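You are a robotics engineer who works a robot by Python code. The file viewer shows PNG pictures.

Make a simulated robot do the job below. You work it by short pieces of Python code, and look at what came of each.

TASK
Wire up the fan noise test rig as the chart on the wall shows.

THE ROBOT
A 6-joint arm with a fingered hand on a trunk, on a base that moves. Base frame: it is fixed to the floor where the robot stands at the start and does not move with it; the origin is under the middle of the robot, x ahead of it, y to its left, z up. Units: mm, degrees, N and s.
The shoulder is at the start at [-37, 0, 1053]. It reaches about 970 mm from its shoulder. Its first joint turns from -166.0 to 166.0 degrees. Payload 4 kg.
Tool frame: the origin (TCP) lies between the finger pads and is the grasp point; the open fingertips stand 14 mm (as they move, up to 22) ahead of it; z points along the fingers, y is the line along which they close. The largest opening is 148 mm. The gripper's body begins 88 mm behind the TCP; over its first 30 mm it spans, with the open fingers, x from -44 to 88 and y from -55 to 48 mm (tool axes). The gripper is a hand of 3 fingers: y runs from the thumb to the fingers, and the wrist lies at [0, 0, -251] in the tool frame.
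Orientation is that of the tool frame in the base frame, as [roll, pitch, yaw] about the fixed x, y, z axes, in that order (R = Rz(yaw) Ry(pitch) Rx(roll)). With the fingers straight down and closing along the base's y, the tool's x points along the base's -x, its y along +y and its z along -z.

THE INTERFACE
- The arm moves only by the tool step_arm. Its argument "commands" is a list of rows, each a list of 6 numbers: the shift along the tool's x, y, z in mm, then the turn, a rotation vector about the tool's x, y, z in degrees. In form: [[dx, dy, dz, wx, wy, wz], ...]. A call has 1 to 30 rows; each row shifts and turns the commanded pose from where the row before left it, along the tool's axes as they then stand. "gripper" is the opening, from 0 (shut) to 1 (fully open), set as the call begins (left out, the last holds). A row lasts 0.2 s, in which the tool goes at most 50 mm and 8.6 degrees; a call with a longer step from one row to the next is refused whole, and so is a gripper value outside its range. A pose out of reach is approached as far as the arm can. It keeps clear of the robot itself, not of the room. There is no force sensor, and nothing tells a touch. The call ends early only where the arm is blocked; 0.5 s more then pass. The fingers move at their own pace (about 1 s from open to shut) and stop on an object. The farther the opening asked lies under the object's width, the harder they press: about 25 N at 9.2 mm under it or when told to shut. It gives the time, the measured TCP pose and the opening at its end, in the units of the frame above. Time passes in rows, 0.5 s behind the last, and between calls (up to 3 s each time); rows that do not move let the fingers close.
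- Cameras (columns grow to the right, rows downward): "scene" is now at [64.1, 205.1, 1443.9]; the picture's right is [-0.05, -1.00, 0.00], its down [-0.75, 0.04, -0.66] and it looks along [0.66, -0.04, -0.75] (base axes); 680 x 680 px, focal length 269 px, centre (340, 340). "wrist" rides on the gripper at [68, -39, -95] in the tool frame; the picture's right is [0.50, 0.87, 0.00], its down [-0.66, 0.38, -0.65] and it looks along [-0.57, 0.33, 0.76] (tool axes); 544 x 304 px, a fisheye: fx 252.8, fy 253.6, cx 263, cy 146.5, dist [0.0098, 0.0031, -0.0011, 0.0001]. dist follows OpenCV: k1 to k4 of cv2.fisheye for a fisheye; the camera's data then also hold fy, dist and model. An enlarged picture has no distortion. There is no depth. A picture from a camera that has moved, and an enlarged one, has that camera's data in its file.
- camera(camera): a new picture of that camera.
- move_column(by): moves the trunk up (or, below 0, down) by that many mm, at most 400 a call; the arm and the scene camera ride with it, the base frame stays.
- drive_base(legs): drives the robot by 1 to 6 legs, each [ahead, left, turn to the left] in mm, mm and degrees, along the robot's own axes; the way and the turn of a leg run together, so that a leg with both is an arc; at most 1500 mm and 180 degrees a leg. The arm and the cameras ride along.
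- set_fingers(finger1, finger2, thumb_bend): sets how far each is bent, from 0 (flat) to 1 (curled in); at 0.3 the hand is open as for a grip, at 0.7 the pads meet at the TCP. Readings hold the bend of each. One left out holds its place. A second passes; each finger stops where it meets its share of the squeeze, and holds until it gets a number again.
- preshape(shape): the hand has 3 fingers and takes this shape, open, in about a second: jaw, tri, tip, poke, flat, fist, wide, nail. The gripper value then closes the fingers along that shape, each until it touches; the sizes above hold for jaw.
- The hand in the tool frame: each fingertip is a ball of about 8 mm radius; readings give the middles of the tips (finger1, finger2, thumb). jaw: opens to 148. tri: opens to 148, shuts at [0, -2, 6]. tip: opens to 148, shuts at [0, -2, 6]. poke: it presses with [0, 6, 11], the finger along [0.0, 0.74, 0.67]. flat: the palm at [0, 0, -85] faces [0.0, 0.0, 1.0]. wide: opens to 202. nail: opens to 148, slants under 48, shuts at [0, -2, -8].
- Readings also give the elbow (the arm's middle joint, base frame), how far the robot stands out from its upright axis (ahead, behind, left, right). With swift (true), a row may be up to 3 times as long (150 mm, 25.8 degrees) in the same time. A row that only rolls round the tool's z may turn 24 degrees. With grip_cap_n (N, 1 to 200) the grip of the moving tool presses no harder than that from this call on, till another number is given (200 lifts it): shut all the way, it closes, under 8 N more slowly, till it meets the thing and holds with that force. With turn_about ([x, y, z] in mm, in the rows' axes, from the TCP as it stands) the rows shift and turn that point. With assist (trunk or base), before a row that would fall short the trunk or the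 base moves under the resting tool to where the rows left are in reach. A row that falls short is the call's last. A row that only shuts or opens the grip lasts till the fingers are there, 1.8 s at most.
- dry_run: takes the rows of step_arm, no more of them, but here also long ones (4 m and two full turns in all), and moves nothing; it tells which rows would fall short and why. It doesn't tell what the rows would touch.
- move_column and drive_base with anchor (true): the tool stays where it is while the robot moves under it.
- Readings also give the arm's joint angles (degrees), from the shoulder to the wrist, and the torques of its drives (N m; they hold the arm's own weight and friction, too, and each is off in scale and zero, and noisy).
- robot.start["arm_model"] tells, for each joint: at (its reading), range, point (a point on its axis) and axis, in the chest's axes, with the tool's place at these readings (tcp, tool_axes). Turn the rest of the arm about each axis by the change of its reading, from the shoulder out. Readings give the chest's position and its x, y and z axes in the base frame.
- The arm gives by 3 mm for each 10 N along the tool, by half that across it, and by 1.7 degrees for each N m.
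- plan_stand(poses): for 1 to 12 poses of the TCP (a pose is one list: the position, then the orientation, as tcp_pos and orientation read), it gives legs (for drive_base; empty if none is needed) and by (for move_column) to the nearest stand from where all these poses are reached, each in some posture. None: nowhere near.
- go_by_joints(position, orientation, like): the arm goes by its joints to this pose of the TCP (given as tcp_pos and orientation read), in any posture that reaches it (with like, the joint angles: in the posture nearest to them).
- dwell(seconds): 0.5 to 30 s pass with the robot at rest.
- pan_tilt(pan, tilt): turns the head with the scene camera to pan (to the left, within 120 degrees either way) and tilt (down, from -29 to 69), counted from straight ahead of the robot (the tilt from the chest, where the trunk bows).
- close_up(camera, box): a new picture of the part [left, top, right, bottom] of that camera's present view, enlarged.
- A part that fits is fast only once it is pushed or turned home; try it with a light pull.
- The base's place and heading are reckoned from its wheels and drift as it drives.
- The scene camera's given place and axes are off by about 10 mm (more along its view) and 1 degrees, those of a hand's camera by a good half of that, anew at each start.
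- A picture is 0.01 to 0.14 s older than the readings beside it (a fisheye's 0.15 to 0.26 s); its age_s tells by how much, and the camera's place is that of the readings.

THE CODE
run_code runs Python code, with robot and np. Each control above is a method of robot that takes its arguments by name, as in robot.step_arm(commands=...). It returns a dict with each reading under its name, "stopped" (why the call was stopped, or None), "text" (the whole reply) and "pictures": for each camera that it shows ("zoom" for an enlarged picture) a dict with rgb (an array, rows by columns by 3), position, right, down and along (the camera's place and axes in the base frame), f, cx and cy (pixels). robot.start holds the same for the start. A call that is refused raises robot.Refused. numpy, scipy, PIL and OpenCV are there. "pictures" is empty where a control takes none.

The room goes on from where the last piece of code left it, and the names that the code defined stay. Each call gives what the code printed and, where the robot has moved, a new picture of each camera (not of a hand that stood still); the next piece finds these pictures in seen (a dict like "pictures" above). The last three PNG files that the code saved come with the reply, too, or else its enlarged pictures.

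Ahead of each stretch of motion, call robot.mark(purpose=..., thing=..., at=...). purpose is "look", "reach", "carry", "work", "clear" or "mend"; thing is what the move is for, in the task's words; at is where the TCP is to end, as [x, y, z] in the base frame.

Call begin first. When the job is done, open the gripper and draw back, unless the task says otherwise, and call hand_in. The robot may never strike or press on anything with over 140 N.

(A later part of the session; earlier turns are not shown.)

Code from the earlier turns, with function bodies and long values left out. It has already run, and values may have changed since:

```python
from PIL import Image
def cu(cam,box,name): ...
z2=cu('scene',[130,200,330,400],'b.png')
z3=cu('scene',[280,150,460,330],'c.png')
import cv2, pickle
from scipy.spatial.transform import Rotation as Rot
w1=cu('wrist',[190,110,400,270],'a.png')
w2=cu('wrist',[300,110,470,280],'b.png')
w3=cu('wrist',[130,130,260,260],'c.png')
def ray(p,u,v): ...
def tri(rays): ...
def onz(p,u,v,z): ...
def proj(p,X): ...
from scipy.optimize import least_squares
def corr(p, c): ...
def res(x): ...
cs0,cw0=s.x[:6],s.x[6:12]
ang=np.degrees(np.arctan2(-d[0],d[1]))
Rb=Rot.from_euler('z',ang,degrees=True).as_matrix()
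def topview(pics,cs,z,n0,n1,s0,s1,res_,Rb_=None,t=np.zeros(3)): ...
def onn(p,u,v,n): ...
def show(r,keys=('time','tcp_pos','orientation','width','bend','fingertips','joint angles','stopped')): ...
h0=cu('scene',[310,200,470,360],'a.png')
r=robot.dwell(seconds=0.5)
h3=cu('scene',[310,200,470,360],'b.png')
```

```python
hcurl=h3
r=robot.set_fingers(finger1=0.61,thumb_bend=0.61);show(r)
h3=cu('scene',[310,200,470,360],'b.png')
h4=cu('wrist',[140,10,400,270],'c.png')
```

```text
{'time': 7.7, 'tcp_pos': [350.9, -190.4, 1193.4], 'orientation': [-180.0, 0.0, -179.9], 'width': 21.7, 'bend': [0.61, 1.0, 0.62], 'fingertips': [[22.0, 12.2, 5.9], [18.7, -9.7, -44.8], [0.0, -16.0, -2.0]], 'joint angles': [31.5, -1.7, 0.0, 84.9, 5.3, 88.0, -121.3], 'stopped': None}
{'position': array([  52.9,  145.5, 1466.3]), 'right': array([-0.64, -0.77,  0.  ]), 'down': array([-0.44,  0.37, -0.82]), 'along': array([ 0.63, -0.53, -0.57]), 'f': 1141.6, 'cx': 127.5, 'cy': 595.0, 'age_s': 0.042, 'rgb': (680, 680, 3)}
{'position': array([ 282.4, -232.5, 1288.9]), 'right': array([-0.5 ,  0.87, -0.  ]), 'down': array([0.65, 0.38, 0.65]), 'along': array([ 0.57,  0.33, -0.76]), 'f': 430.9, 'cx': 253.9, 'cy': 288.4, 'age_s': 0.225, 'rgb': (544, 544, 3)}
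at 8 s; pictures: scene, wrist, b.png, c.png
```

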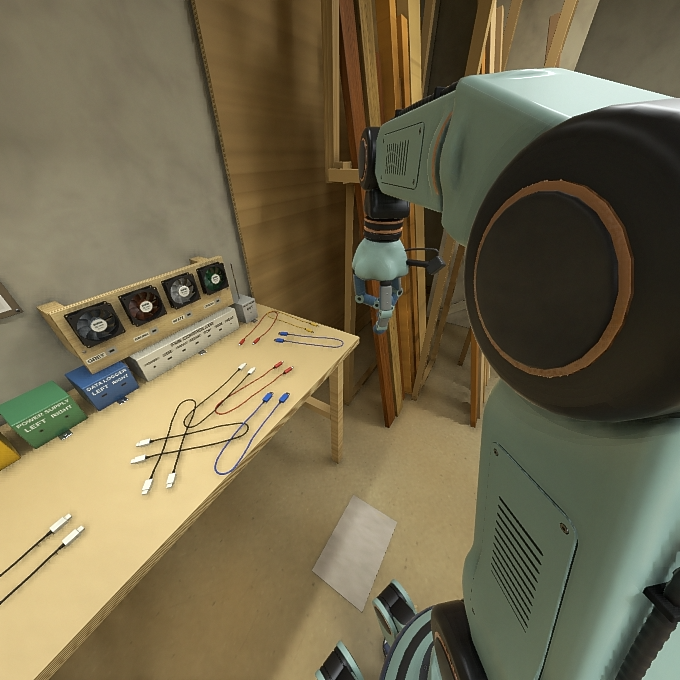

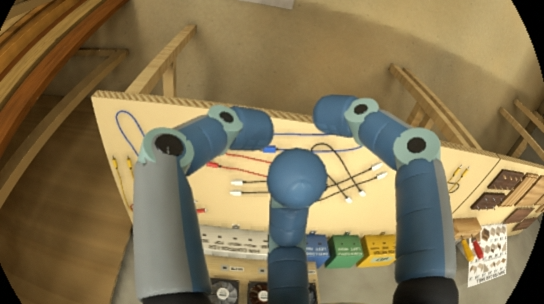

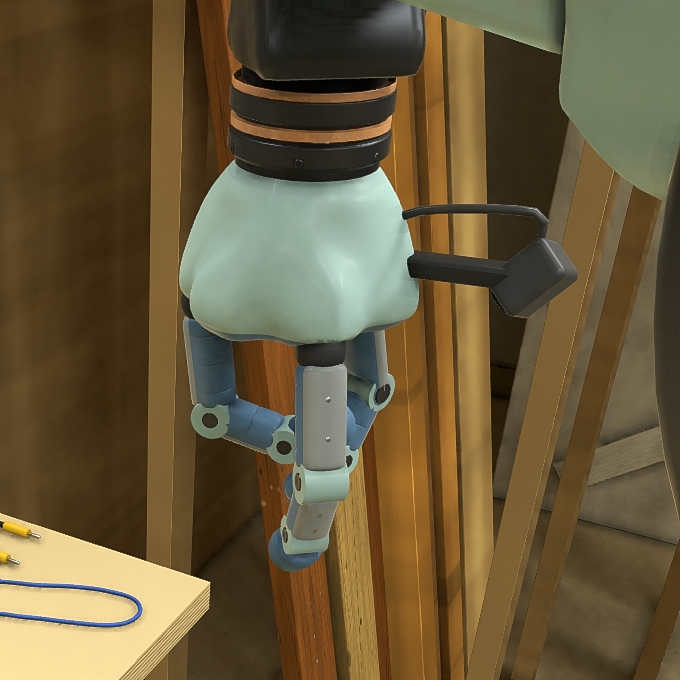

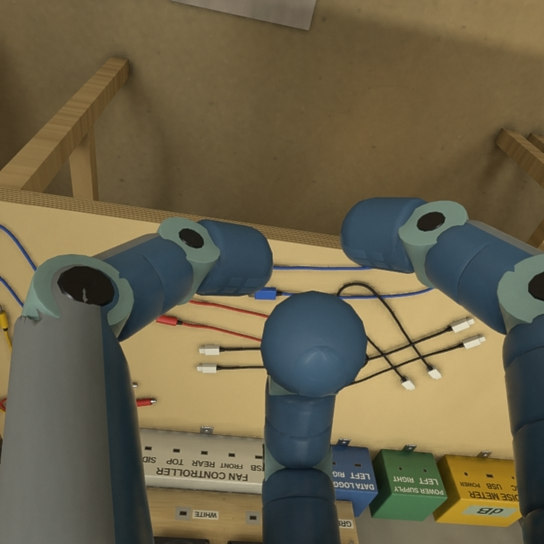

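```python
def pose(r):
    T=np.eye(4);T[:3,:3]=Rot.from_euler('xyz',r['orientation'],degrees=True).as_matrix();T[:3,3]=r['tcp_pos'];return T
T0=pose(r)
e_r=np.array([np.cos(np.radians(-30)),np.sin(np.radians(-30)),0])
c=corr(h3,cs0)
for nm,p,tips in (('h0',h0,robot.start['fingertips']),('h3',h3,r['fingertips'])):
    print(nm,[proj(corr(p,cs0),T0[:3,:3]@np.array(t)+T0[:3,3]) for t in tips])
rr=np.arange(-80,130,.3);zz=np.arange(-200,30,.3)
Rg,Zg=np.meshgrid(rr,zz);P=(Rg[...,None]*e_r+Zg[...,None]*np.array([0,0,1.]))@T0[:3,:3].T+T0[:3,3]
q=P-c['position'];d=q@c['along'];u=c['cx']+c['f']*(q@c['right'])/d;v=c['cy']+c['f']*(q@c['down'])/d
im=cv2.remap(c['rgb'],(u-.5).astype('f4'),(v-.5).astype('f4'),cv2.INTER_LINEAR)
for a in range(-80,130,20):
    x=int((a+80)/.3);cv2.line(im,(x,0),(x,im.shape[0]),(255,255,0),1);cv2.putText(im,str(a),(x+2,14),0,.4,(255,255,255),1)
for a in range(-200,30,20):
    y=int((a+200)/.3);cv2.line(im,(0,y),(im.shape[1],y),(255,255,0),1);cv2.putText(im,str(a),(2,y-2),0,.4,(255,255,255),1)
Image.fromarray(im).save('a.png')
```

```text
h0 [array([343.75, 624.66]), array([116.95, 483.42]), array([405.92, 459.39])]
h3 [array([303.12, 545.03]), array([344.34, 422.13]), array([312.29, 488.61])]
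at 8 s; pictures: a.png
```

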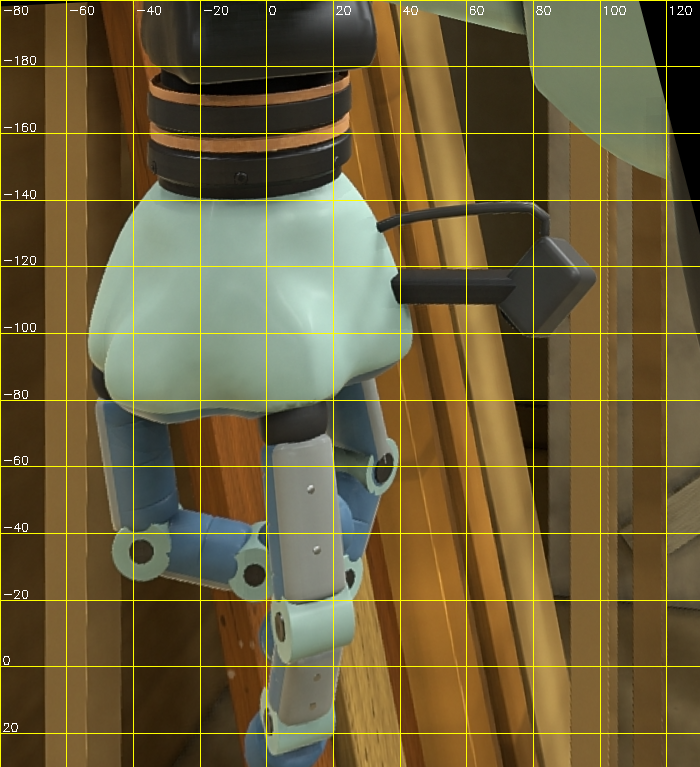

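```python
AM=robot.start['arm_model']
J=[0,1,3,4,5,6]
q0=np.array(AM['at'])[J];LIM=np.array(AM['range'])[J];PT=np.array(AM['point'])[J];AX=np.array(AM['axis'])[J];AX/=np.linalg.norm(AX,axis=1)[:,None]
TA=np.array(AM['tool_axes']).T;U,_,Vt=np.linalg.svd(TA);TA=U@Vt
M0=np.eye(4);M0[:3,:3]=TA;M0[:3,3]=AM['tcp']
def rotm(a,deg):
    th=np.radians(deg);K=np.array([[0,-a[2],a[1]],[a[2],0,-a[0]],[-a[1],a[0],0]]);return np.eye(3)+np.sin(th)*K+(1-np.cos(th))*K@K
def fk(q,full=False):
    T=np.eye(4);ps=[];axs=[]
    for i in range(6):
        ps.append(T[:3,:3]@PT[i]+T[:3,3]);axs.append(T[:3,:3]@AX[i])
        R=rotm(AX[i],q[i]-q0[i]);E=np.eye(4);E[:3,:3]=R;E[:3,3]=PT[i]-R@PT[i];T=T@E
    T=T@M0
    return (T,np.array(ps),np.array(axs)) if full else T
def ik(Tc,q,it=40):
    q=np.array(q,float)
    for _ in range(it):
        T,ps,axs=fk(q,True)
        e=np.r_[Tc[:3,3]-T[:3,3],200*Rot.from_matrix(Tc[:3,:3]@T[:3,:3].T).as_rotvec()]
        if np.linalg.norm(e)<.2:break
        Jm=np.r_[np.cross(axs,T[:3,3]-ps).T,200*axs.T]
        dq=np.degrees(np.linalg.solve(Jm.T@Jm+25*np.eye(6),Jm.T@e));q+=dq*min(1,20/np.abs(dq).max())
    return q,np.linalg.norm(e)
def chest(r):
    C=np.eye(4);C[:3,:3]=np.array(r['chest axes']).T;C[:3,3]=r['chest position'];return C
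C0=chest(robot.start);print(C0@fk(q0))
# grip frame G: x along the plug, z up, origin at the pinch
e_z=np.array([0,0,1.])
def G_in_tool(t,pr=9.,pz=6.):
    t=np.radians(t);f=np.cos(t)*e_r+np.sin(t)*e_z;up=np.sin(t)*e_r-np.cos(t)*e_z
    G=np.eye(4);G[:3,0]=f;G[:3,2]=up;G[:3,1]=np.cross(up,f);G[:3,3]=pr*e_r+pz*e_z;return G
def Tz(p,yaw,pitch=0,roll=0):
    T=np.eye(4);T[:3,:3]=Rot.from_euler('xyz',[roll,pitch,yaw],degrees=True).as_matrix();T[:3,3]=p;return T
inv=np.linalg.inv
def sols(Tc):
    out=[]
    w=Tc[:3,3]-251*Tc[:3,2];j1=-np.degrees(np.arctan2(w[1],w[0]-30))
    q,e=ik(Tc,[j1,20,70,20,50,0],60)
    if e>1:
        q,e=ik(Tc,[j1,20,70,-60,50,90],60)
        if e>1:return []
    wr=lambda a:(a+180)%360-180
    a=wr(q);b=wr(q+[0,0,0,180,0,180]);b[4]=-b[4]
    return [x for x in (a,b) if np.all(x>=LIM[:,0]) and np.all(x<=LIM[:,1])]
picks=dict(Y1a=(556,416,180),Y1b=(556,369,180),R1a=(628,-360,-96),R1b=(582,-354,-96),B1a=(555,-235,-85),B1b=(513,-257,-86),
 K1a=(670,213,-89),K1b=(624,210,-89),K2a=(710,31,52),K2b=(675,60,50),K3a=(600,85,135),K3b=(568,51,135),K4a=(722,-292,-83),K4b=(680,-293,-81),
 R2a=(833,-395,110),R2b=(791,-426,102),B2a=(716,-474,18),B2b=(733,-515,18),Y2a=(672,-585,180),Y2b=(682,-632,180))
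sk=dict(mic=425,mM=331,mU=281,mP=231,sL=147,sR=97,lL=13,lR=-37,cP=-126,cU=-176,cF=-226,cR=-276,cT=-326,cS=-376,cH=-425,probe=-530)
fs=dict(grey=-62,brown=-181,white=-300,green=-419)
def evalstand(n,s_,h=0,dz=0):
    C=Tz([n,s_,dz],h)@C0;Gi=inv(G_in_tool(41))
    for k,(a,b,y) in picks.items():print(k,[x.round().astype(int).tolist() for x in sols(inv(C)@Tz([a,b,872],y)@Gi)])
    for k,b in sk.items():print(k,[x.round().astype(int).tolist() for x in sols(inv(C)@Tz([900,b,903],0)@Gi)])
    for k,b in fs.items():print(k,[x.round().astype(int).tolist() for x in sols(inv(C)@Tz([938,b,994],0)@Gi)])
evalstand(230,80)
```

```text
[[  -1.     -0.      0.    351.27]
 [  -0.      1.     -0.   -190.8 ]
 [  -0.     -0.     -1.   1192.22]
 [   0.      0.      0.      1.  ]]
Y1a [[-32, 47, 70, 16, 90, -31]]
Y1b [[-29, 43, 77, 14, 87, -36]]
R1a [[31, 33, 99, 119, -37, 56], [31, 33, 99, -61, 37, -124]]
R1b [[33, 29, 109, 112, -33, 63], [33, 29, 109, -68, 33, -117]]
B1a [[23, 18, 130, 92, -32, 85], [23, 18, 130, -88, 32, -95]]
B1b [[28, 17, 135, 83, -30, 91], [28, 17, 135, -97, 30, -89]]
K1a [[-34, 38, 90, -40, 75, -95], [-34, 38, 90, 140, -75, 85]]
K1b [[-36, 34, 99, -40, 72, -90], [-36, 34, 99, 140, -72, 90]]
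K2a [[25, 25, 115, 72, 47, -16], [25, 25, 115, -108, -47, 164]]
K2b [[23, 20, 125, 80, 44, -22], [23, 20, 125, -100, -44, 158]]
K3a [[13, 34, 95, 23, 79, -41], [13, 34, 95, -157, -79, 139]]
K3b [[17, 32, 100, 21, 77, -45], [17, 32, 100, -159, -77, 135]]
K4a [[22, 35, 95, 119, -37, 52], [22, 35, 95, -61, 37, -128]]
K4b [[24, 30, 105, 110, -32, 59], [24, 30, 105, -70, 32, -121]]
R2a []
R2b []
B2a [[60, 66, 39, 53, 70, 24], [60, 66, 39, -127, -70, -156]]
B2b []
Y2a []
Y2b []
mic [[-34, 45, 70, -55, 32, -167], [-34, 45, 70, 125, -32, 13]]
mM [[-26, 37, 83, -62, 23, -163], [-26, 37, 83, 118, -23, 17]]
mU [[-21, 34, 88, -65, 18, -163], [-21, 34, 88, 115, -18, 17]]
mP [[-16, 32, 92, -67, 14, -163], [-16, 32, 92, 113, -14, 17]]
sL [[-7, 30, 96, -64, 6, -172], [-7, 30, 96, 116, -6, 8]]
sR [[-2, 29, 97, -32, 3, 153], [-2, 29, 97, 148, -3, -27]]
lL [[7, 30, 96, 64, 6, 52], [7, 30, 96, -116, -6, -128]]
lR [[13, 31, 94, 68, 11, 45], [13, 31, 94, -112, -11, -135]]
cP [[22, 35, 88, 64, 19, 43], [22, 35, 88, -116, -19, -137]]
cU [[26, 38, 83, 61, 23, 44], [26, 38, 83, -119, -23, -136]]
cF [[31, 41, 76, 58, 28, 45], [31, 41, 76, -122, -28, -135]]
cR [[35, 46, 68, 54, 33, 48], [35, 46, 68, -126, -33, -132]]
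cT [[38, 51, 57, 50, 39, 51], [38, 51, 57, -130, -39, -129]]
cS [[41, 60, 41, 45, 47, 56], [41, 60, 41, -135, -47, -124]]
cH []
probe []
grey [[15, 29, 80, 30, 23, 82], [15, 29, 80, -150, -23, -98]]
brown [[26, 36, 68, 38, 33, 70], [26, 36, 68, -142, -33, -110]]
white [[35, 50, 44, 38, 48, 69], [35, 50, 44, -142, -48, -111]]
green []
at 8 s; pictures: none, as the robot has not moved
```

```python
p1=cu('scene',[290,480,470,660],'a.png')
p2=cu('scene',[170,200,400,430],'b.png')
p3=cu('scene',[150,380,263,493],'c.png')
```

```text
{'position': array([  52.9,  145.5, 1466.3]), 'right': array([-0.64, -0.77,  0.  ]), 'down': array([-0.44,  0.37, -0.82]), 'along': array([ 0.63, -0.53, -0.57]), 'f': 1014.8, 'cx': 188.9, 'cy': -528.9, 'age_s': 0.042, 'rgb': (680, 680, 3)}
{'position': array([  52.9,  145.5, 1466.3]), 'right': array([-0.64, -0.77,  0.  ]), 'down': array([-0.44,  0.37, -0.82]), 'along': array([ 0.63, -0.53, -0.57]), 'f': 794.2, 'cx': 502.6, 'cy': 413.9, 'age_s': 0.042, 'rgb': (680, 680, 3)}
{'position': array([  52.9,  145.5, 1466.3]), 'right': array([-0.64, -0.77,  0.  ]), 'down': array([-0.44,  0.37, -0.82]), 'along': array([ 0.63, -0.53, -0.57]), 'f': 1616.5, 'cx': 1143.4, 'cy': -240.7, 'age_s': 0.042, 'rgb': (680, 680, 3)}
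at 8 s; pictures: a.png, b.png, c.png
```

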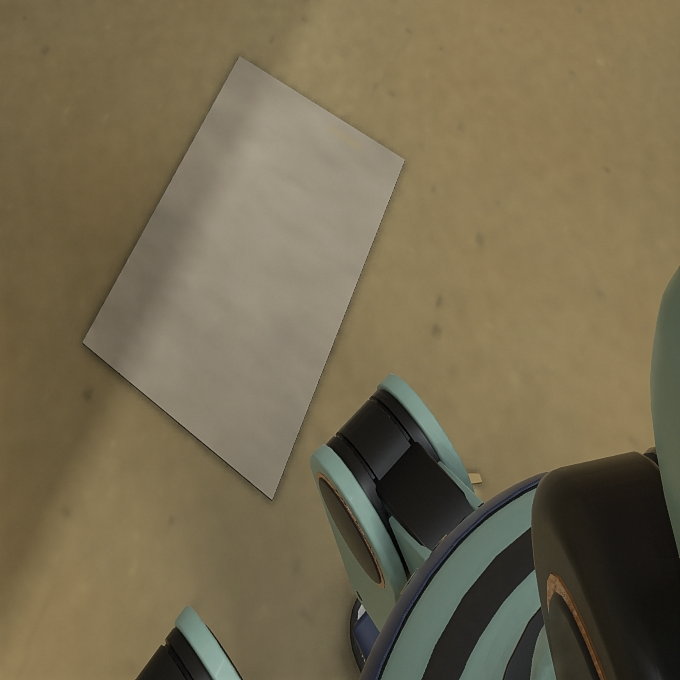

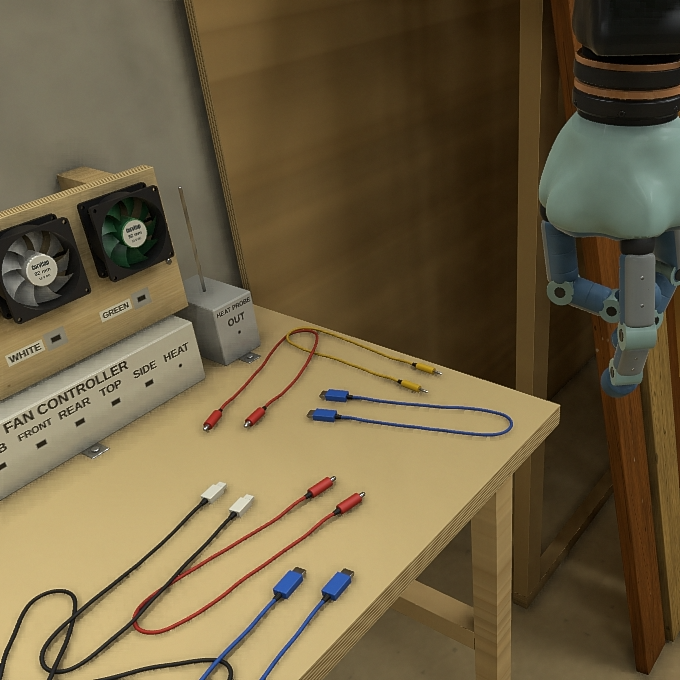

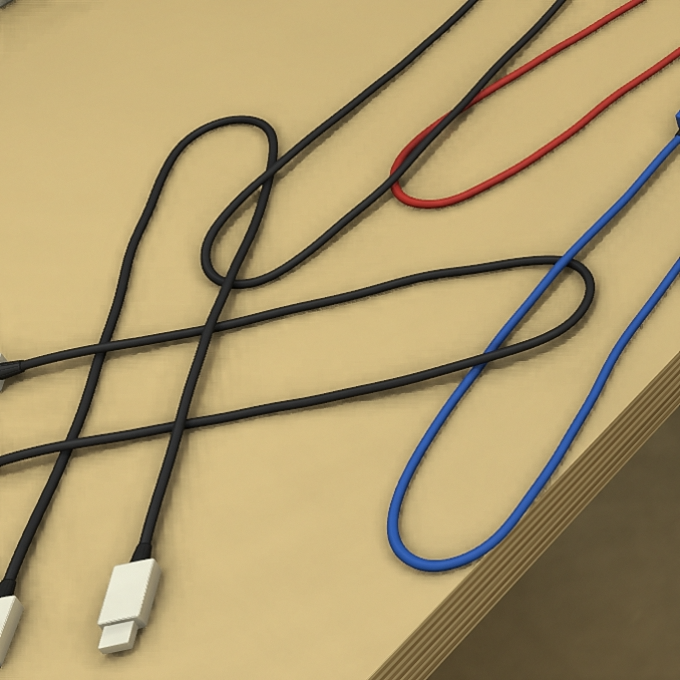

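```python
def arcleg(dx,dy,dth):
    th=np.radians(dth)
    if abs(th)<1e-6:return [dx,dy,dth]
    V=np.array([[np.sin(th),-(1-np.cos(th))],[1-np.cos(th),np.sin(th)]])/th
    a=np.linalg.solve(V,[dx,dy]);return [float(a[0]),float(a[1]),float(dth)]
tg=Rb@np.array([230,110,0.])
leg=arcleg(tg[0]+1.5,tg[1]+3.4,ang+0.1);print(leg)
robot.mark(purpose='reach',thing='yellow cable for the microphone',at=[float(v) for v in Rb@np.array([556,416,872.])])
r=robot.drive_base(legs=[leg]);print(r['text'])
r=robot.move_column(by=-80);print(r['text'])
r=robot.pan_tilt(pan=0,tilt=42);print(r['text'])
```

```text
[210.89488192734365, 151.60803051696578, 19.917647701928743]
time: 10.0
tcp_pos: [573.8, 118.5, 1193.8]
orientation: [-179.9, 0.0, -160.8]
width: 22.5
shape: fingers
bend: [0.61, 1.0, 0.62]
fingertips: [[22.0, 12.2, 5.9], [18.7, -9.7, -44.8], [-0.3, -17.0, -1.4]]
joint angles: [31.5, -1.7, 0.0, 84.9, 5.3, 88.0, -121.3]
joint torques: [0.73, -11.33, 0.26, -7.44, -0.04, 0.0, 0.07]
elbow: [233.2, 189.1, 1419.4]
trunk travel left (down, up): [-204.0, 112.0]
robot x, y, heading: [179.5, 181.5, 19.0]
stands out: [404.0, 308.0, 366.0, 260.0]
chest position: [118.1, 159.9, 1058.4]
chest axes: [[0.9293, 0.324, -0.1774], [-0.3293, 0.9442, -0.0002], [0.1675, 0.0586, 0.9841]]
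head pan, tilt: [-39.9, 34.9]
time: 11.5
tcp_pos: [574.4, 118.2, 1113.5]
orientation: [-179.9, 0.1, -160.8]
width: 22.5
shape: fingers
bend: [0.61, 1.0, 0.62]
fingertips: [[22.0, 12.2, 5.9], [18.7, -9.7, -44.8], [-0.3, -17.0, -1.4]]
joint angles: [32.7, -3.3, 0.0, 85.5, 6.4, 87.7, -122.3]
joint torques: [0.41, -10.73, 0.38, -7.28, -0.08, -0.04, 0.09]
elbow: [235.3, 190.4, 1338.8]
trunk travel left (down, up): [-124.0, 192.0]
robot x, y, heading: [179.8, 181.8, 19.0]
stands out: [404.0, 317.0, 366.0, 260.0]
chest position: [120.0, 161.0, 981.5]
chest axes: [[0.924, 0.3225, -0.2056], [-0.3295, 0.9442, 0.0], [0.1941, 0.0677, 0.9786]]
head pan, tilt: [-39.9, 34.9]
time: 13.0
tcp_pos: [574.5, 118.3, 1113.1]
orientation: [180.0, 0.0, -160.6]
width: 22.5
shape: fingers
bend: [0.61, 1.0, 0.62]
fingertips: [[22.0, 12.2, 5.9], [18.7, -9.7, -44.8], [-0.3, -17.0, -1.4]]
joint angles: [32.6, -3.2, 0.0, 85.6, 6.4, 87.6, -122.3]
joint torques: [0.76, -11.02, 0.43, -7.31, -0.02, 0.02, 0.04]
elbow: [238.4, 192.9, 1336.6]
trunk travel left (down, up): [-124.0, 192.0]
robot x, y, heading: [179.8, 181.8, 19.0]
stands out: [405.0, 317.0, 335.0, 260.0]
chest position: [120.0, 161.0, 981.5]
chest axes: [[0.924, 0.3225, -0.2056], [-0.3295, 0.9442, 0.0], [0.1941, 0.0677, 0.9786]]
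head pan, tilt: [0.0, 42.0]
at 13 s; pictures: scene, wrist
```

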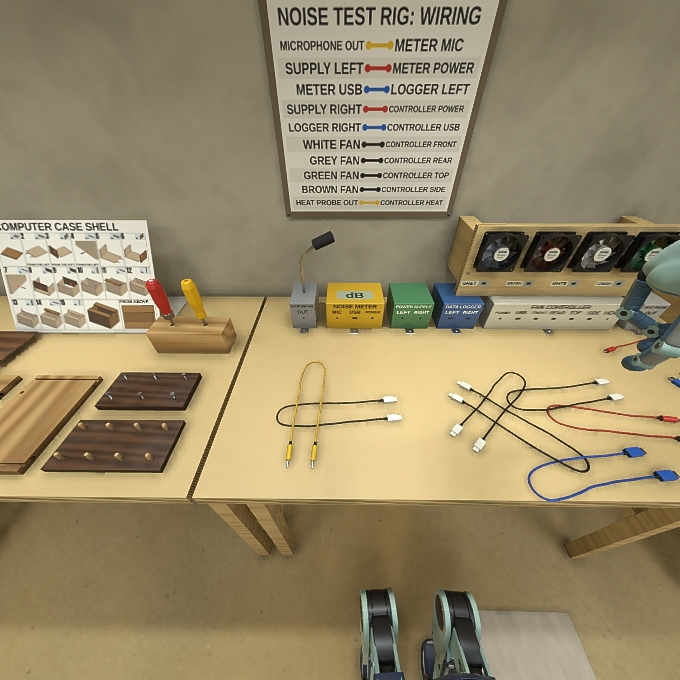

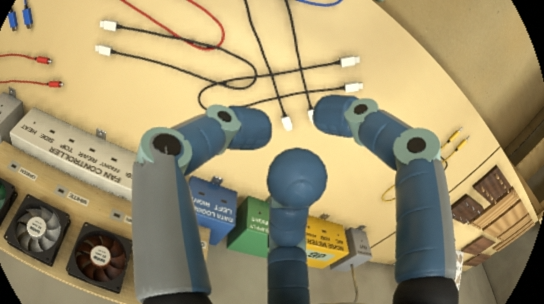

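```python
cur=r
def Z(cam,box):
    p=robot.close_up(camera=cam,box=[float(b) for b in box])['pictures']['zoom'];p['cam']=cam;return p
def save(ims,name,cols=None):
    ims=[i['rgb'] if isinstance(i,dict) else i for i in (ims if isinstance(ims,list) else [ims])]
    cols=cols or len(ims);h=max(i.shape[0] for i in ims);w=max(i.shape[1] for i in ims)
    rows=-(-len(ims)//cols);o=np.zeros((h*rows,w*cols,3),np.uint8)
    for k,i in enumerate(ims):o[k//cols*h:k//cols*h+i.shape[0],k%cols*w:k%cols*w+i.shape[1]]=i
    Image.fromarray(o).save(name)
sA=[Z('scene',[280+k*100,255,393+k*100,368]) for k in range(4)]
save(sA[:2],'a.png');save(sA[2:],'b.png')
wA=[Z('wrist',[10,100,150,240]),Z('wrist',[160,160,300,300])]
save(wA,'c.png')
for p in sA+wA:print({k:v for k,v in p.items() if k!='rgb'})
```

```text
Traceback (most recent call last):
  File "code17", line 11, in <module>
    sA=[Z('scene',[280+k*100,255,393+k*100,368]) for k in range(4)]
        ~^^^^^^^^^^^^^^^^^^^^^^^^^^^^^^^^^^^^^^^
  File "code17", line 4, in Z
    p=robot.close_up(camera=cam,box=[float(b) for b in box])['pictures']['zoom'];p['cam']=cam;return p
      ~~~~~~~~~~~~~~^^^^^^^^^^^^^^^^^^^^^^^^^^^^^^^^^^^^^^^^
Refused: 693.0 is not a number from 0 to 680
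at 13 s; pictures: 039_zoom.png, 040_zoom.png, 041_zoom.png
```

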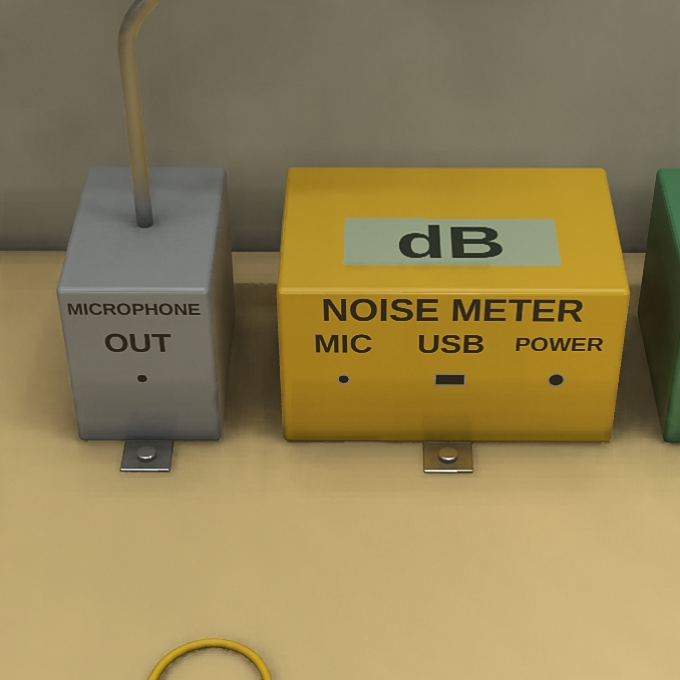

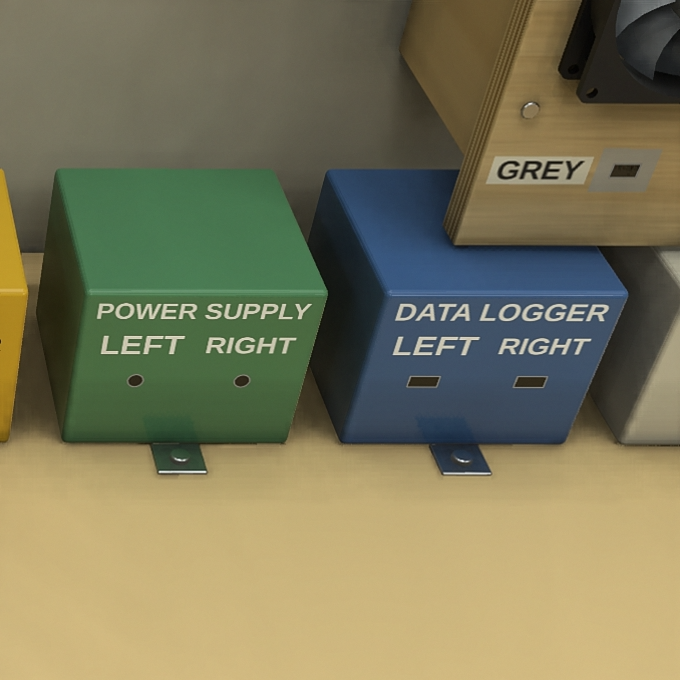

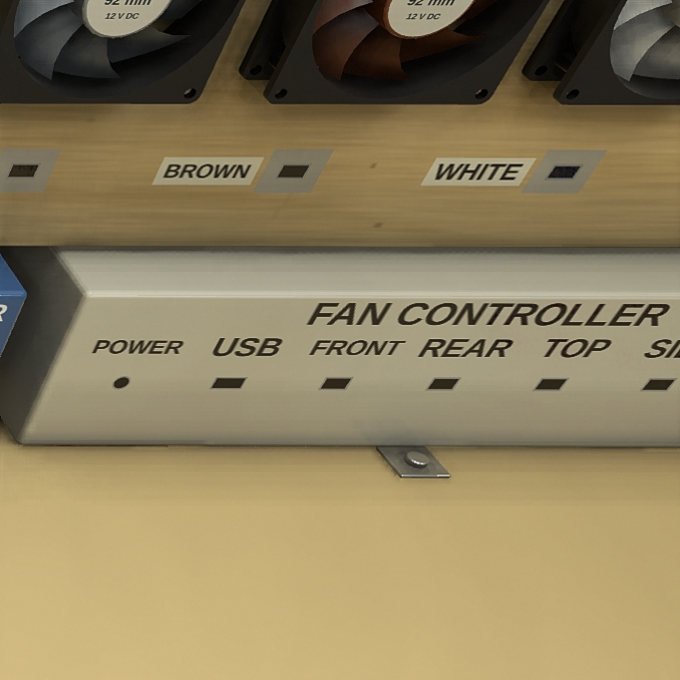

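```python
FULL={'scene':(680,680),'wrist':(544,304)}
CAL={'scene':np.r_[cs0,0.],'wrist':np.r_[cw0,0.]}
def C_(p,c=None):
    c=CAL[p['cam']] if c is None else c
    q=corr(p,c[:6]);q['f']=p['f']*(1+c[6]/100)
    if 'fy' in p:q['fy']=p['fy']*(1+c[6]/100)
    return q
def cam(name):
    p=robot.camera(camera=name)['pictures'][name];p['cam']=name;return p
def zoom_at(full,Xb,size):
    # Xb base coords
    u,v=proj(C_(full),Xb);W,H=FULL[full['cam']]
    q=np.array(Xb)-full['position']
    if not(0<u<W and 0<v<H) or q@full['along']<0.35*np.linalg.norm(q):return None
    l=np.clip(u-size/2,0,W-size);t=np.clip(v-size/2,0,H-size)
    return Z(full['cam'],[l,t,l+size,t+size])
def ap(T,X):return np.asarray(X,float)@T[:3,:3].T+T[:3,3]
def pr(c,P):
    q=np.asarray(P)-c['position'];d=q@c['along']
    return np.stack([c['cx']+c['f']*(q@c['right'])/d,c['cy']+c['f']*(q@c['down'])/d],-1)
def samp(p,P,c=None):
    uv=pr(c or C_(p),P);return cv2.remap(p['rgb'],(uv[...,0]-.5).astype('f4'),(uv[...,1]-.5).astype('f4'),cv2.INTER_LINEAR)
PTS={k:np.array([920.,v,901.]) for k,v in sk.items()};PTS.update({k:np.array([955.,v,992.]) for k,v in fs.items()})
KIND=dict(mic='Y',mM='Y',cH='Y',probe='Y',mP='R',sL='R',sR='R',cP='R',mU='B',lL='B',lR='B',cU='B')
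for k in PTS:KIND.setdefault(k,'K')
AREA=dict(Y=15,R=36,B=85,K=80)
def rect_face(p,X,half,res_):
    g=np.arange(-half,half,res_)+res_/2;a,b=np.meshgrid(g,g)
    P=np.stack([np.full_like(a,X[0]),X[1]-a,X[2]-b],-1);return samp(p,ap(B,P)),P
def find_sock(p,k,half=16,res_=.1,tol=None):
    im,P=rect_face(p,PTS[k],half,res_);g=cv2.GaussianBlur(im.astype('f4').max(2),(0,0),1.)
    c=len(g)//2;w=int(min(half,tol or half)/res_*.7);sub=g[c-w:c+w,c-w:c+w]
    lo=np.percentile(cv2.GaussianBlur(sub,(0,0),5),0.3);hi=np.median(g);th=(lo+hi)/2
    n,lab,st,ce=cv2.connectedComponentsWithStats((g<th).astype('u1'))
    best=None
    for i in range(1,n):
        ar=st[i,4]*res_**2;d=np.hypot(*(ce[i]-c+.5))*res_
        fill=st[i,4]/(st[i,2]*st[i,3])
        if .55<ar/AREA[KIND[k]]<1.6 and fill>.65 and d<(tol or half) and st[i,0]>0 and st[i,1]>0 and st[i,0]+st[i,2]<len(g) and st[i,1]+st[i,3]<len(g):
            if best is None or d<best[0]:best=(d,i)
    if best is None:return None,im
    i=best[1];X=P[lab==i].mean(0);im=im.copy();cv2.drawMarker(im,tuple(np.round(ce[i]).astype(int)),(0,255,0),0,14,1)
    cv2.putText(im,k,(3,14),0,.5,(255,0,255),1)
    return dict(X=X,size=st[i,2:4]*res_,area=st[i,4]*res_**2),im
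OBS=[];VIEWS=[];STAND=0;BS={}
def add_view(full):
    VIEWS.append(dict(cam=full['cam'],stand=STAND,position=full['position'],right=full['right'],down=full['down'],along=full['along']));return len(VIEWS)-1
def add_obs(vid,p,name,uv,sig=1.):
    OBS.append(dict(v=vid,name=name,xy=np.array([(uv[0]-p['cx'])/p['f'],(uv[1]-p['cy'])/p['f']]),sig=sig))
def measure(camname,keys,half=16,tol=None,add=True,out='a.png'):
    full=cam(camname);ims=[];found={}
    for k in keys:
        Xb=ap(B,PTS[k]);dist=np.linalg.norm(Xb-full['position'])
        p=zoom_at(full,Xb,max(113 if camname=='scene' else 70,2.6*half*253/dist))
        if p is None:continue
        f,im=find_sock(p,k,half,tol=tol);ims.append(cv2.resize(im,(200,200),interpolation=cv2.INTER_AREA))
        if f:found[k]=(p,pr(C_(p),ap(B,f['X'])));print(k,f['X']-PTS[k],f['size'],round(f['area']),round(dist))
    if out and ims:save(ims,out,cols=min(7,len(ims)))
    if add and found:
        vid=add_view(full)
        for k,(p,uv) in found.items():add_obs(vid,p,k,uv)
    return found
B=Tz([0,0,0],ang)
sf=cam('scene')
print(proj(C_(sf),ap(B,PTS['mic'])),proj(C_(sf),ap(B,PTS['cS'])),'seen',(280+142*113/680,255+379*113/680),(480+658*113/680,255+385*113/680))
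f=measure('scene',list(PTS),add=False)
f=measure('wrist',list(PTS),add=False,out='b.png')
```

```text
[303.42 317.69] [587.39 317.49] seen (303.59705882352944, 317.9808823529412) (589.3441176470589, 318.9779411764706)
mic [ 0.   -0.55 -0.77] [4.3 4.2] 14 776
mM [ 0.   -1.15 -1.29] [4.6 4.7] 17 769
mU [ 0.   -1.06 -1.53] [13.4  5.8] 76 770
mP [ 0.   -1.04 -1.84] [6.7 6.6] 34 774
sL [ 0.   -2.13 -2.28] [6.3 6.1] 30 788
sR [ 0.   -2.28 -2.56] [6.5 6.3] 31 800
lL [ 0.   -3.68 -3.01] [13.3  5.6] 73 828
lR [ 0.   -4.01 -3.31] [13.3  5.3] 68 848
cP [ 0.   -5.71 -3.81] [7.1 6.9] 36 889
cU [ 0.   -6.26 -4.06] [13.8  6.1] 83 915
cF [ 0.   -6.78 -4.34] [11.8  6.5] 74 943
cR [ 0.   -7.46 -4.67] [11.9  6.3] 72 973
cT [ 0.   -8.17 -4.89] [11.9  6.5] 73 1004
cS [ 0.   -8.92 -5.22] [11.9  6.5] 73 1037
cH [  0.   -10.81  -5.51] [5.1 4.9] 19 1071
grey [ 0.   -4.09 -2.04] [11.6  6.2] 69 838
brown [ 0.   -6.05 -2.63] [11.7  6.2] 70 898
white [ 0.   -8.38 -3.01] [11.6  6.2] 70 970
mic [ 0.   1.  -0.7] [4.2 4.1] 14 748
mM [ 0.    1.61 -1.28] [4.7 4.5] 17 682
mU [ 0.    2.22 -1.67] [13.5  6. ] 77 650
mP [ 0.    2.88 -1.97] [6.7 6.6] 34 620
sR [ 0.    2.81 -2.97] [6.3 6.2] 30 555
lL [ 0.    2.25 -3.45] [13.   5.5] 68 528
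lR [ 0.    2.24 -3.84] [13.1  5.5] 68 518
cF [ 0.    0.52 -5.11] [11.7  6.5] 72 521
cR [ 0.   -0.15 -5.56] [11.7  6.4] 72 534
cT [ 0.   -0.65 -5.92] [11.7  6.5] 72 550
cS [ 0.   -1.29 -6.24] [11.7  6.5] 72 571
cH [ 0.   -3.03 -6.58] [4.8 4.6] 18 594
probe [ 0.   -4.96 -7.31] [4.2 4. ] 13 654
brown [ 0.    0.41 -3.25] [11.5  6.2] 69 497
white [ 0.   -1.5  -3.86] [11.6  6.3] 69 524
green [ 0.   -3.95 -4.36] [11.5  6.2] 69 576
at 13 s; pictures: a.png, b.png
```

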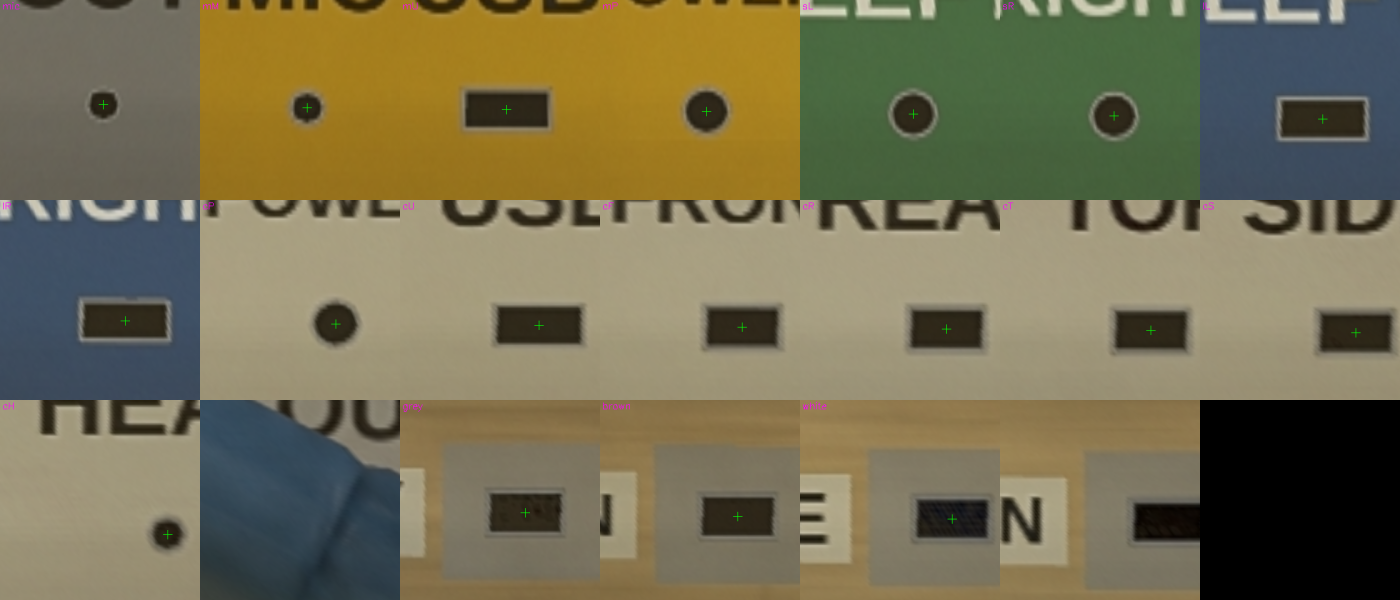

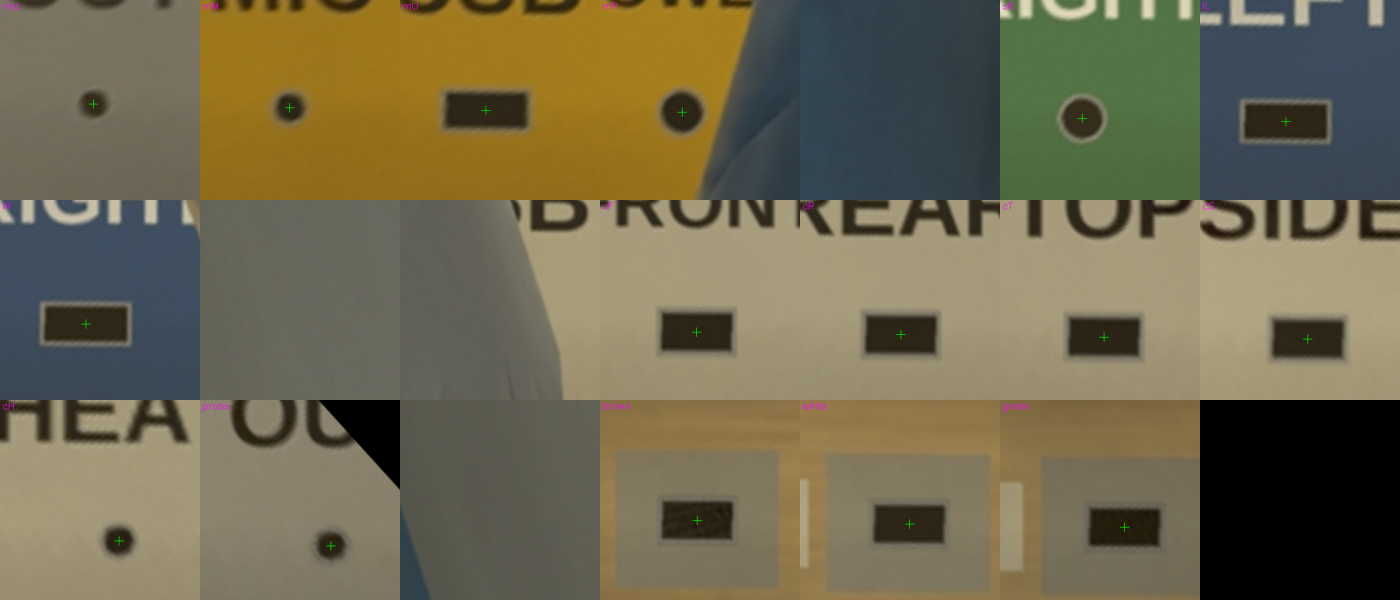

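```python
from scipy.sparse import lil_matrix
B=Tz([0,0,0],ang);STAND=0;BS[0]=np.array([0,0,0,ang]);BS[1]=np.array([0,0,0,ang])
for k in PTS:PTS[k][2]-=1
for grp,cn in (([z2,z3],'scene'),([w1,w2,w3],'wrist'),([p2],'scene')):
    for p in grp:p['cam']=cn
    vid=add_view(grp[0]);got=set()
    for p in grp:
        for k in PTS:
            uv=pr(C_(p),ap(B,PTS[k]))
            if k in got or not(15<uv[0]<p['rgb'].shape[1]-15 and 15<uv[1]<p['rgb'].shape[0]-15):continue
            f,im=find_sock(p,k,16,tol=7)
            if f:add_obs(vid,p,k,pr(C_(p),ap(B,f['X'])),2.);got.add(k)
    print(cn,sorted(got))
STAND=1
for k in PTS:PTS[k][2]-=2
import io,contextlib
def quiet(f,*a,**k):
    with contextlib.redirect_stdout(io.StringIO()):return f(*a,**k)
quiet(measure,'scene',list(PTS),out=None);quiet(measure,'wrist',list(PTS),out=None)
def orth(v):
    R=np.array([v['right'],v['down'],v['along']],float).T;U,_,Vt=np.linalg.svd(R);return U@Vt
DEV=[['mM','mU','mP'],['sL','sR'],['lL','lR'],['cP','cU','cF','cR','cT','cS','cH']]
def BA(verbose=True):
    global B
    pn=[k for k in PTS if any(o['name']==k for o in OBS)];st=sorted(BS)
    Rv=np.array([orth(v) for v in VIEWS]);Pv=np.array([v['position'] for v in VIEWS]);isw=np.array([v['cam']=='wrist' for v in VIEWS]);sv=np.array([st.index(v['stand']) for v in VIEWS])
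    ov=np.array([o['v'] for o in OBS]);op=np.array([pn.index(o['name']) for o in OBS]);oxy=np.array([o['xy'] for o in OBS]);osg=np.array([o['sig'] for o in OBS])
    low=[i for i,k in enumerate(pn) if k in sk];fan=[i for i,k in enumerate(pn) if k in fs];nv=len(VIEWS)
    def un(x):
        a=14;b=a+4*len(st);c=b+3*len(pn);return x[:14].reshape(2,7),x[a:b].reshape(-1,4),x[b:c].reshape(-1,3),x[c:].reshape(-1,6)
    def f(x,raw=False):
        cal,bs,P,vn=un(x);c=cal[isw.astype(int)]
        R=Rv@Rot.from_rotvec(np.radians(c[:,3:6]+vn[:,3:])).as_matrix();O=Pv+np.einsum('nij,nj->ni',Rv,c[:,:3])+vn[:,:3]
        b=bs[sv[ov]];th=np.radians(b[:,3]);p=P[op]
        X=np.c_[np.cos(th)*p[:,0]-np.sin(th)*p[:,1],np.sin(th)*p[:,0]+np.cos(th)*p[:,1],p[:,2]]+b[:,:3]
        q=np.einsum('nji,nj->ni',R[ov],X-O[ov]);e=(q[:,:2]/q[:,2:]*(1+c[ov,6:7]/100)-oxy)
        dist=np.linalg.norm(q,axis=1)[:,None];e=e*q[:,2:]**2/dist
        if raw:return e
        r=[(e/(osg[:,None]*np.hypot(.06,dist*2e-4))).ravel(),cal[0]/[6,6,10,.6,.6,.6,.3],cal[1]/[3,3,5,.4,.4,.4,.3],(vn/[.3,.3,.3,.07,.07,.07]).ravel(),
           (P[low,0]-920)/.15,(P[low,2]-P[low,2].mean())/.1,(P[fan,0]-P[fan,0].mean())/.1,(P[fan,2]-P[fan,2].mean())/.1,[(P[pn.index('lL'),1]-13)/.01],bs[:,2]/.5]
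        for d in DEV:r.append([(P[pn.index(a),1]-P[pn.index(b_),1]-(P[pn.index('cP'),1]-P[pn.index('cH'),1])/6)/.1 for a,b_ in zip(d,d[1:])])
        return np.concatenate(r)
    x0=np.r_[CAL['scene'],CAL['wrist'],np.ravel([BS[k] for k in st]),np.ravel([PTS[k] for k in pn]),np.ravel([v.get('n',np.zeros(6)) for v in VIEWS])]
    s=least_squares(f,x0,loss='soft_l1',f_scale=2.,max_nfev=40,x_scale='jac')
    cal,bs,P,vn=un(s.x);CAL['scene'],CAL['wrist']=cal[0].copy(),cal[1].copy()
    for k,b in zip(st,bs):BS[k]=b.copy()
    for k,p in zip(pn,P):PTS[k]=p.copy()
    for v,n in zip(VIEWS,vn):v['n']=n.copy()
    B=Tz(BS[STAND][:3],BS[STAND][3]);e=f(s.x,True)
    if verbose:
        sd=np.sqrt(np.diag(np.linalg.pinv(s.jac.T@s.jac)))
        print('scene',cal[0],sd[:7]);print('wrist',cal[1],sd[7:14]);print('B',bs[st.index(STAND)],sd[14+4*st.index(STAND):][:4]);print('rms mm',np.sqrt((e**2).mean()),'max',np.abs(e).max(),OBS[np.abs(e).max(1).argmax()]['name'],'viewnoise',np.sqrt((vn**2).mean(0)))
    return s
s=BA()
for k in PTS:print(k,PTS[k])
print(BS)
```

```text
scene ['brown', 'cF', 'cH', 'cP', 'cR', 'cS', 'cT', 'cU', 'green', 'grey', 'lL', 'lR', 'mM', 'mP', 'mU', 'mic', 'probe', 'sL', 'sR', 'white']
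wrist ['brown', 'cF', 'cH', 'cR', 'cS', 'cT', 'lL', 'lR', 'mM', 'mP', 'mU', 'sL', 'sR', 'white']
scene ['cF', 'cH', 'cR', 'cS', 'cT', 'green', 'probe', 'white']
scene [ 5.14  8.18  4.31 -0.33 -0.69 -0.53  0.06] [3.07 3.48 3.92 0.14 0.21 0.2  0.26]
wrist [-1.63  0.78 -9.16 -0.16  0.22  0.36  0.01] [2.94 2.69 4.11 0.16 0.21 0.23 0.22]
B [-9.5  -1.93 -0.12 19.61] [5.4  2.81 0.47 0.29]
rms mm 0.049818988849961006 max 0.22441547513371962 probe viewnoise [0.02 0.05 0.02 0.01 0.03 0.03]
mic [920.01 422.85 906.95]
mM [920.01 329.07 906.94]
mU [920.   279.69 906.95]
mP [919.99 230.31 906.96]
sL [920.   146.39 906.96]
sR [920.    97.01 906.96]
lL [920.    13.   906.94]
lR [919.99 -36.4  906.94]
cP [ 920.   -125.22  906.95]
cU [ 919.99 -174.61  906.95]
cF [ 920.   -224.    906.95]
cR [ 920.   -273.39  906.96]
cT [ 920.02 -322.77  906.96]
cS [ 919.99 -372.17  906.96]
cH [ 920.   -421.57  906.95]
probe [ 920.   -525.34  906.95]
grey [954.56 -60.92 997.87]
brown [ 954.56 -179.41  997.87]
white [ 954.57 -297.96  997.88]
green [ 954.56 -416.55  997.87]
{0: array([-6.8 , -7.88,  0.12, 20.05]), 1: array([-9.5 , -1.93, -0.12, 19.61])}
at 13 s; pictures: 124_zoom.png, 125_zoom.png, 126_zoom.png
```

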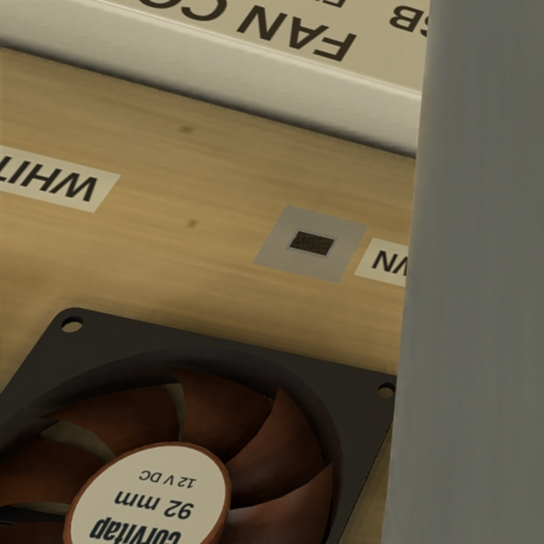

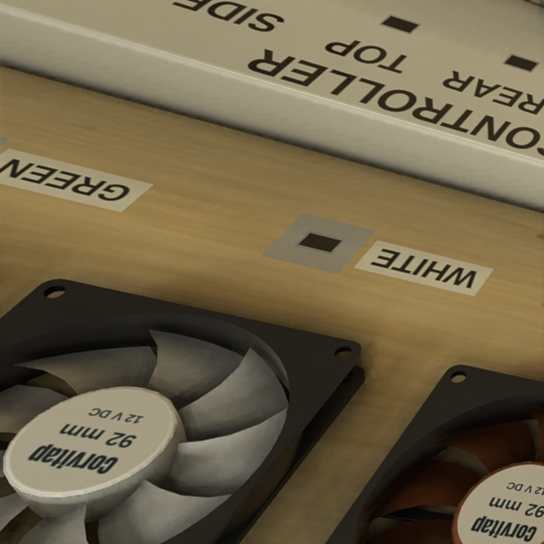

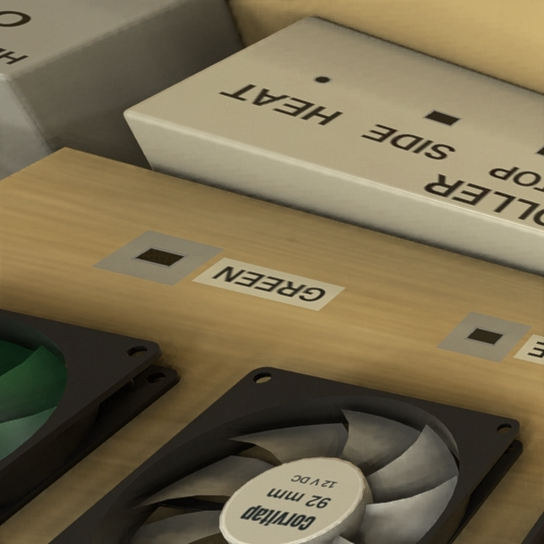

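```python
from scipy.interpolate import PchipInterpolator
TILT=40.;PR=8.
def Gt():return G_in_tool(TILT,PR)
def gnow(r=None):
    T=inv(B)@pose(r or cur)@Gt();e=Rot.from_matrix(T[:3,:3]).as_euler('xyz',degrees=True);return np.r_[T[:3,3],e[2],e[1],e[0]]
def g2T(g):
    g=list(g)+[0]*(6-len(g));return B@Tz(g[:3],g[3],g[4],g[5])@inv(Gt())
def rows_of(Ts):
    out=[]
    for a,b in zip(Ts,Ts[1:]):
        d=inv(a)@b;out.append([float(v) for v in np.r_[d[:3,3],np.degrees(Rot.from_matrix(d[:3,:3]).as_rotvec())]])
    return out
def path(ways,v=42,w=7.5,ease=True,start=None):
    g0=gnow() if start is None else np.array(start,float)
    W=[g0]+[np.array(list(x)+[0]*(6-len(x)),float) for x in ways]
    W[0][3]+=360*np.round((W[1][3]-W[0][3])/360) if start is None and abs(W[1][3]-W[0][3])>200 else 0
    W=np.array(W);L=np.r_[0,np.cumsum([max(np.linalg.norm(b[:3]-a[:3])/v,np.linalg.norm(b[3:]-a[3:])/w,1e-3) for a,b in zip(W,W[1:])])]
    sp=PchipInterpolator(L,W);u=np.linspace(0,L[-1],400);Ts=[g2T(g) for g in sp(u)]
    c=np.r_[0,np.cumsum([max(np.linalg.norm(x[:3])/v,np.linalg.norm(x[3:])/w) for x in rows_of(Ts)])]
    n=max(1,int(np.ceil(c[-1])))
    st=np.ones(n) if not ease or n<3 else np.r_[.5,np.ones(n-1),.5]
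    cc=np.r_[0,np.cumsum(st)]/st.sum()*c[-1]
    return [g2T(g) for g in sp(np.interp(cc,c,u))]
def qnow():return np.array(cur['joint angles'])[J]
def sim(Ts,verbose=True):
    q=qnow();Ci=inv(chest(cur));Q=[]
    for T in Ts:
        q,e=ik(Ci@T,q);Q.append(np.r_[q,e])
    Q=np.array(Q);ok=np.all(Q[:,:6]>LIM[:,0]+1) and np.all(Q[:,:6]<LIM[:,1]-1) and Q[:,6].max()<2
    if verbose:print('sim ok',ok,'n',len(Ts)-1,'end',Q[-1].round(),'min',Q.min(0).round(),'max',Q.max(0).round(),'min|J6|',np.abs(Q[:,4]).min().round(),'maxstep',np.abs(np.diff(Q[:,:6],axis=0)).max(0).round())
    return ok,Q
def run(Ts,**k):
    global cur
    rows=rows_of(Ts)
    for i in range(0,len(rows),30):
        cur=robot.step_arm(commands=rows[i:i+30],**k)
        if cur['stopped']:print('STOPPED',cur['stopped']);break
    st();return cur
def st():print('t',cur['time'],'G',gnow(),'q',qnow(),'tips',cur['fingertips'],cur['bend'])
def mark(purpose,thing,g):robot.mark(purpose=purpose,thing=thing,at=[float(round(v,1)) for v in g2T(g)[:3,3]])
def top(n0,n1,s0,s1,z,res_=.6,name='a.png',camname='scene',grid=50):
    full=cam(camname);ss=np.arange(s1,s0,-res_)-res_/2;nn=np.arange(n1,n0,-res_)-res_/2;Sg,Ng=np.meshgrid(ss,nn)
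    P=ap(B,np.stack([Ng,Sg,np.full_like(Sg,z)],-1));uv=pr(C_(full),P);out=samp(full,P)
    lo=np.clip(uv.reshape(-1,2).min(0),0,680);hi=np.clip(uv.reshape(-1,2).max(0),0,680);S=136
    for a in np.arange(lo[0]-8,hi[0],S-14):
        for b in np.arange(lo[1]-8,hi[1],S-14):
            a=np.clip(a,0,680-S);b=np.clip(b,0,680-S)
            if not((uv[...,0]>a)&(uv[...,0]<a+S)&(uv[...,1]>b)&(uv[...,1]<b+S)).any():continue
            p=Z('scene',[a,b,a+S,b+S]);u=pr(C_(p),P);m=(u>2).all(-1)&(u<678).all(-1);out[m]=samp(p,P)[m]
    for s_ in np.arange(np.ceil(s0/grid)*grid,s1,grid):
        x=int((s1-s_)/res_);cv2.line(out,(x,0),(x,10),(0,0,0),1);cv2.line(out,(x,len(out)-10),(x,len(out)),(0,0,0),1);cv2.putText(out,str(int(s_)),(x+2,22),0,.4,(255,0,255),1)
    for n_ in np.arange(np.ceil(n0/grid)*grid,n1,grid):
        y=int((n1-n_)/res_);cv2.line(out,(0,y),(10,y),(0,0,0),1);cv2.putText(out,str(int(n_)),(12,y+4),0,.4,(255,0,255),1)
    Image.fromarray(out).save(name);print('px->n=%g-%g*y, s=%g-%g*x'%(n1,res_,s1,res_));return out
ZT=868.
tv=top(460,940,-100,500,ZT+5)
st()
```

```text
px->n=940-0.6*y, s=500-0.6*x
t 13.0 G [ 583.54  -86.71 1107.22 -150.21   40.     -0.  ] q [  32.6   -3.2   85.6    6.4   87.6 -122.3] tips [[22.0, 12.2, 5.9], [18.7, -9.7, -44.8], [-0.3, -17.0, -1.4]] [0.61, 1.0, 0.62]
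at 13 s; pictures: a.png
```

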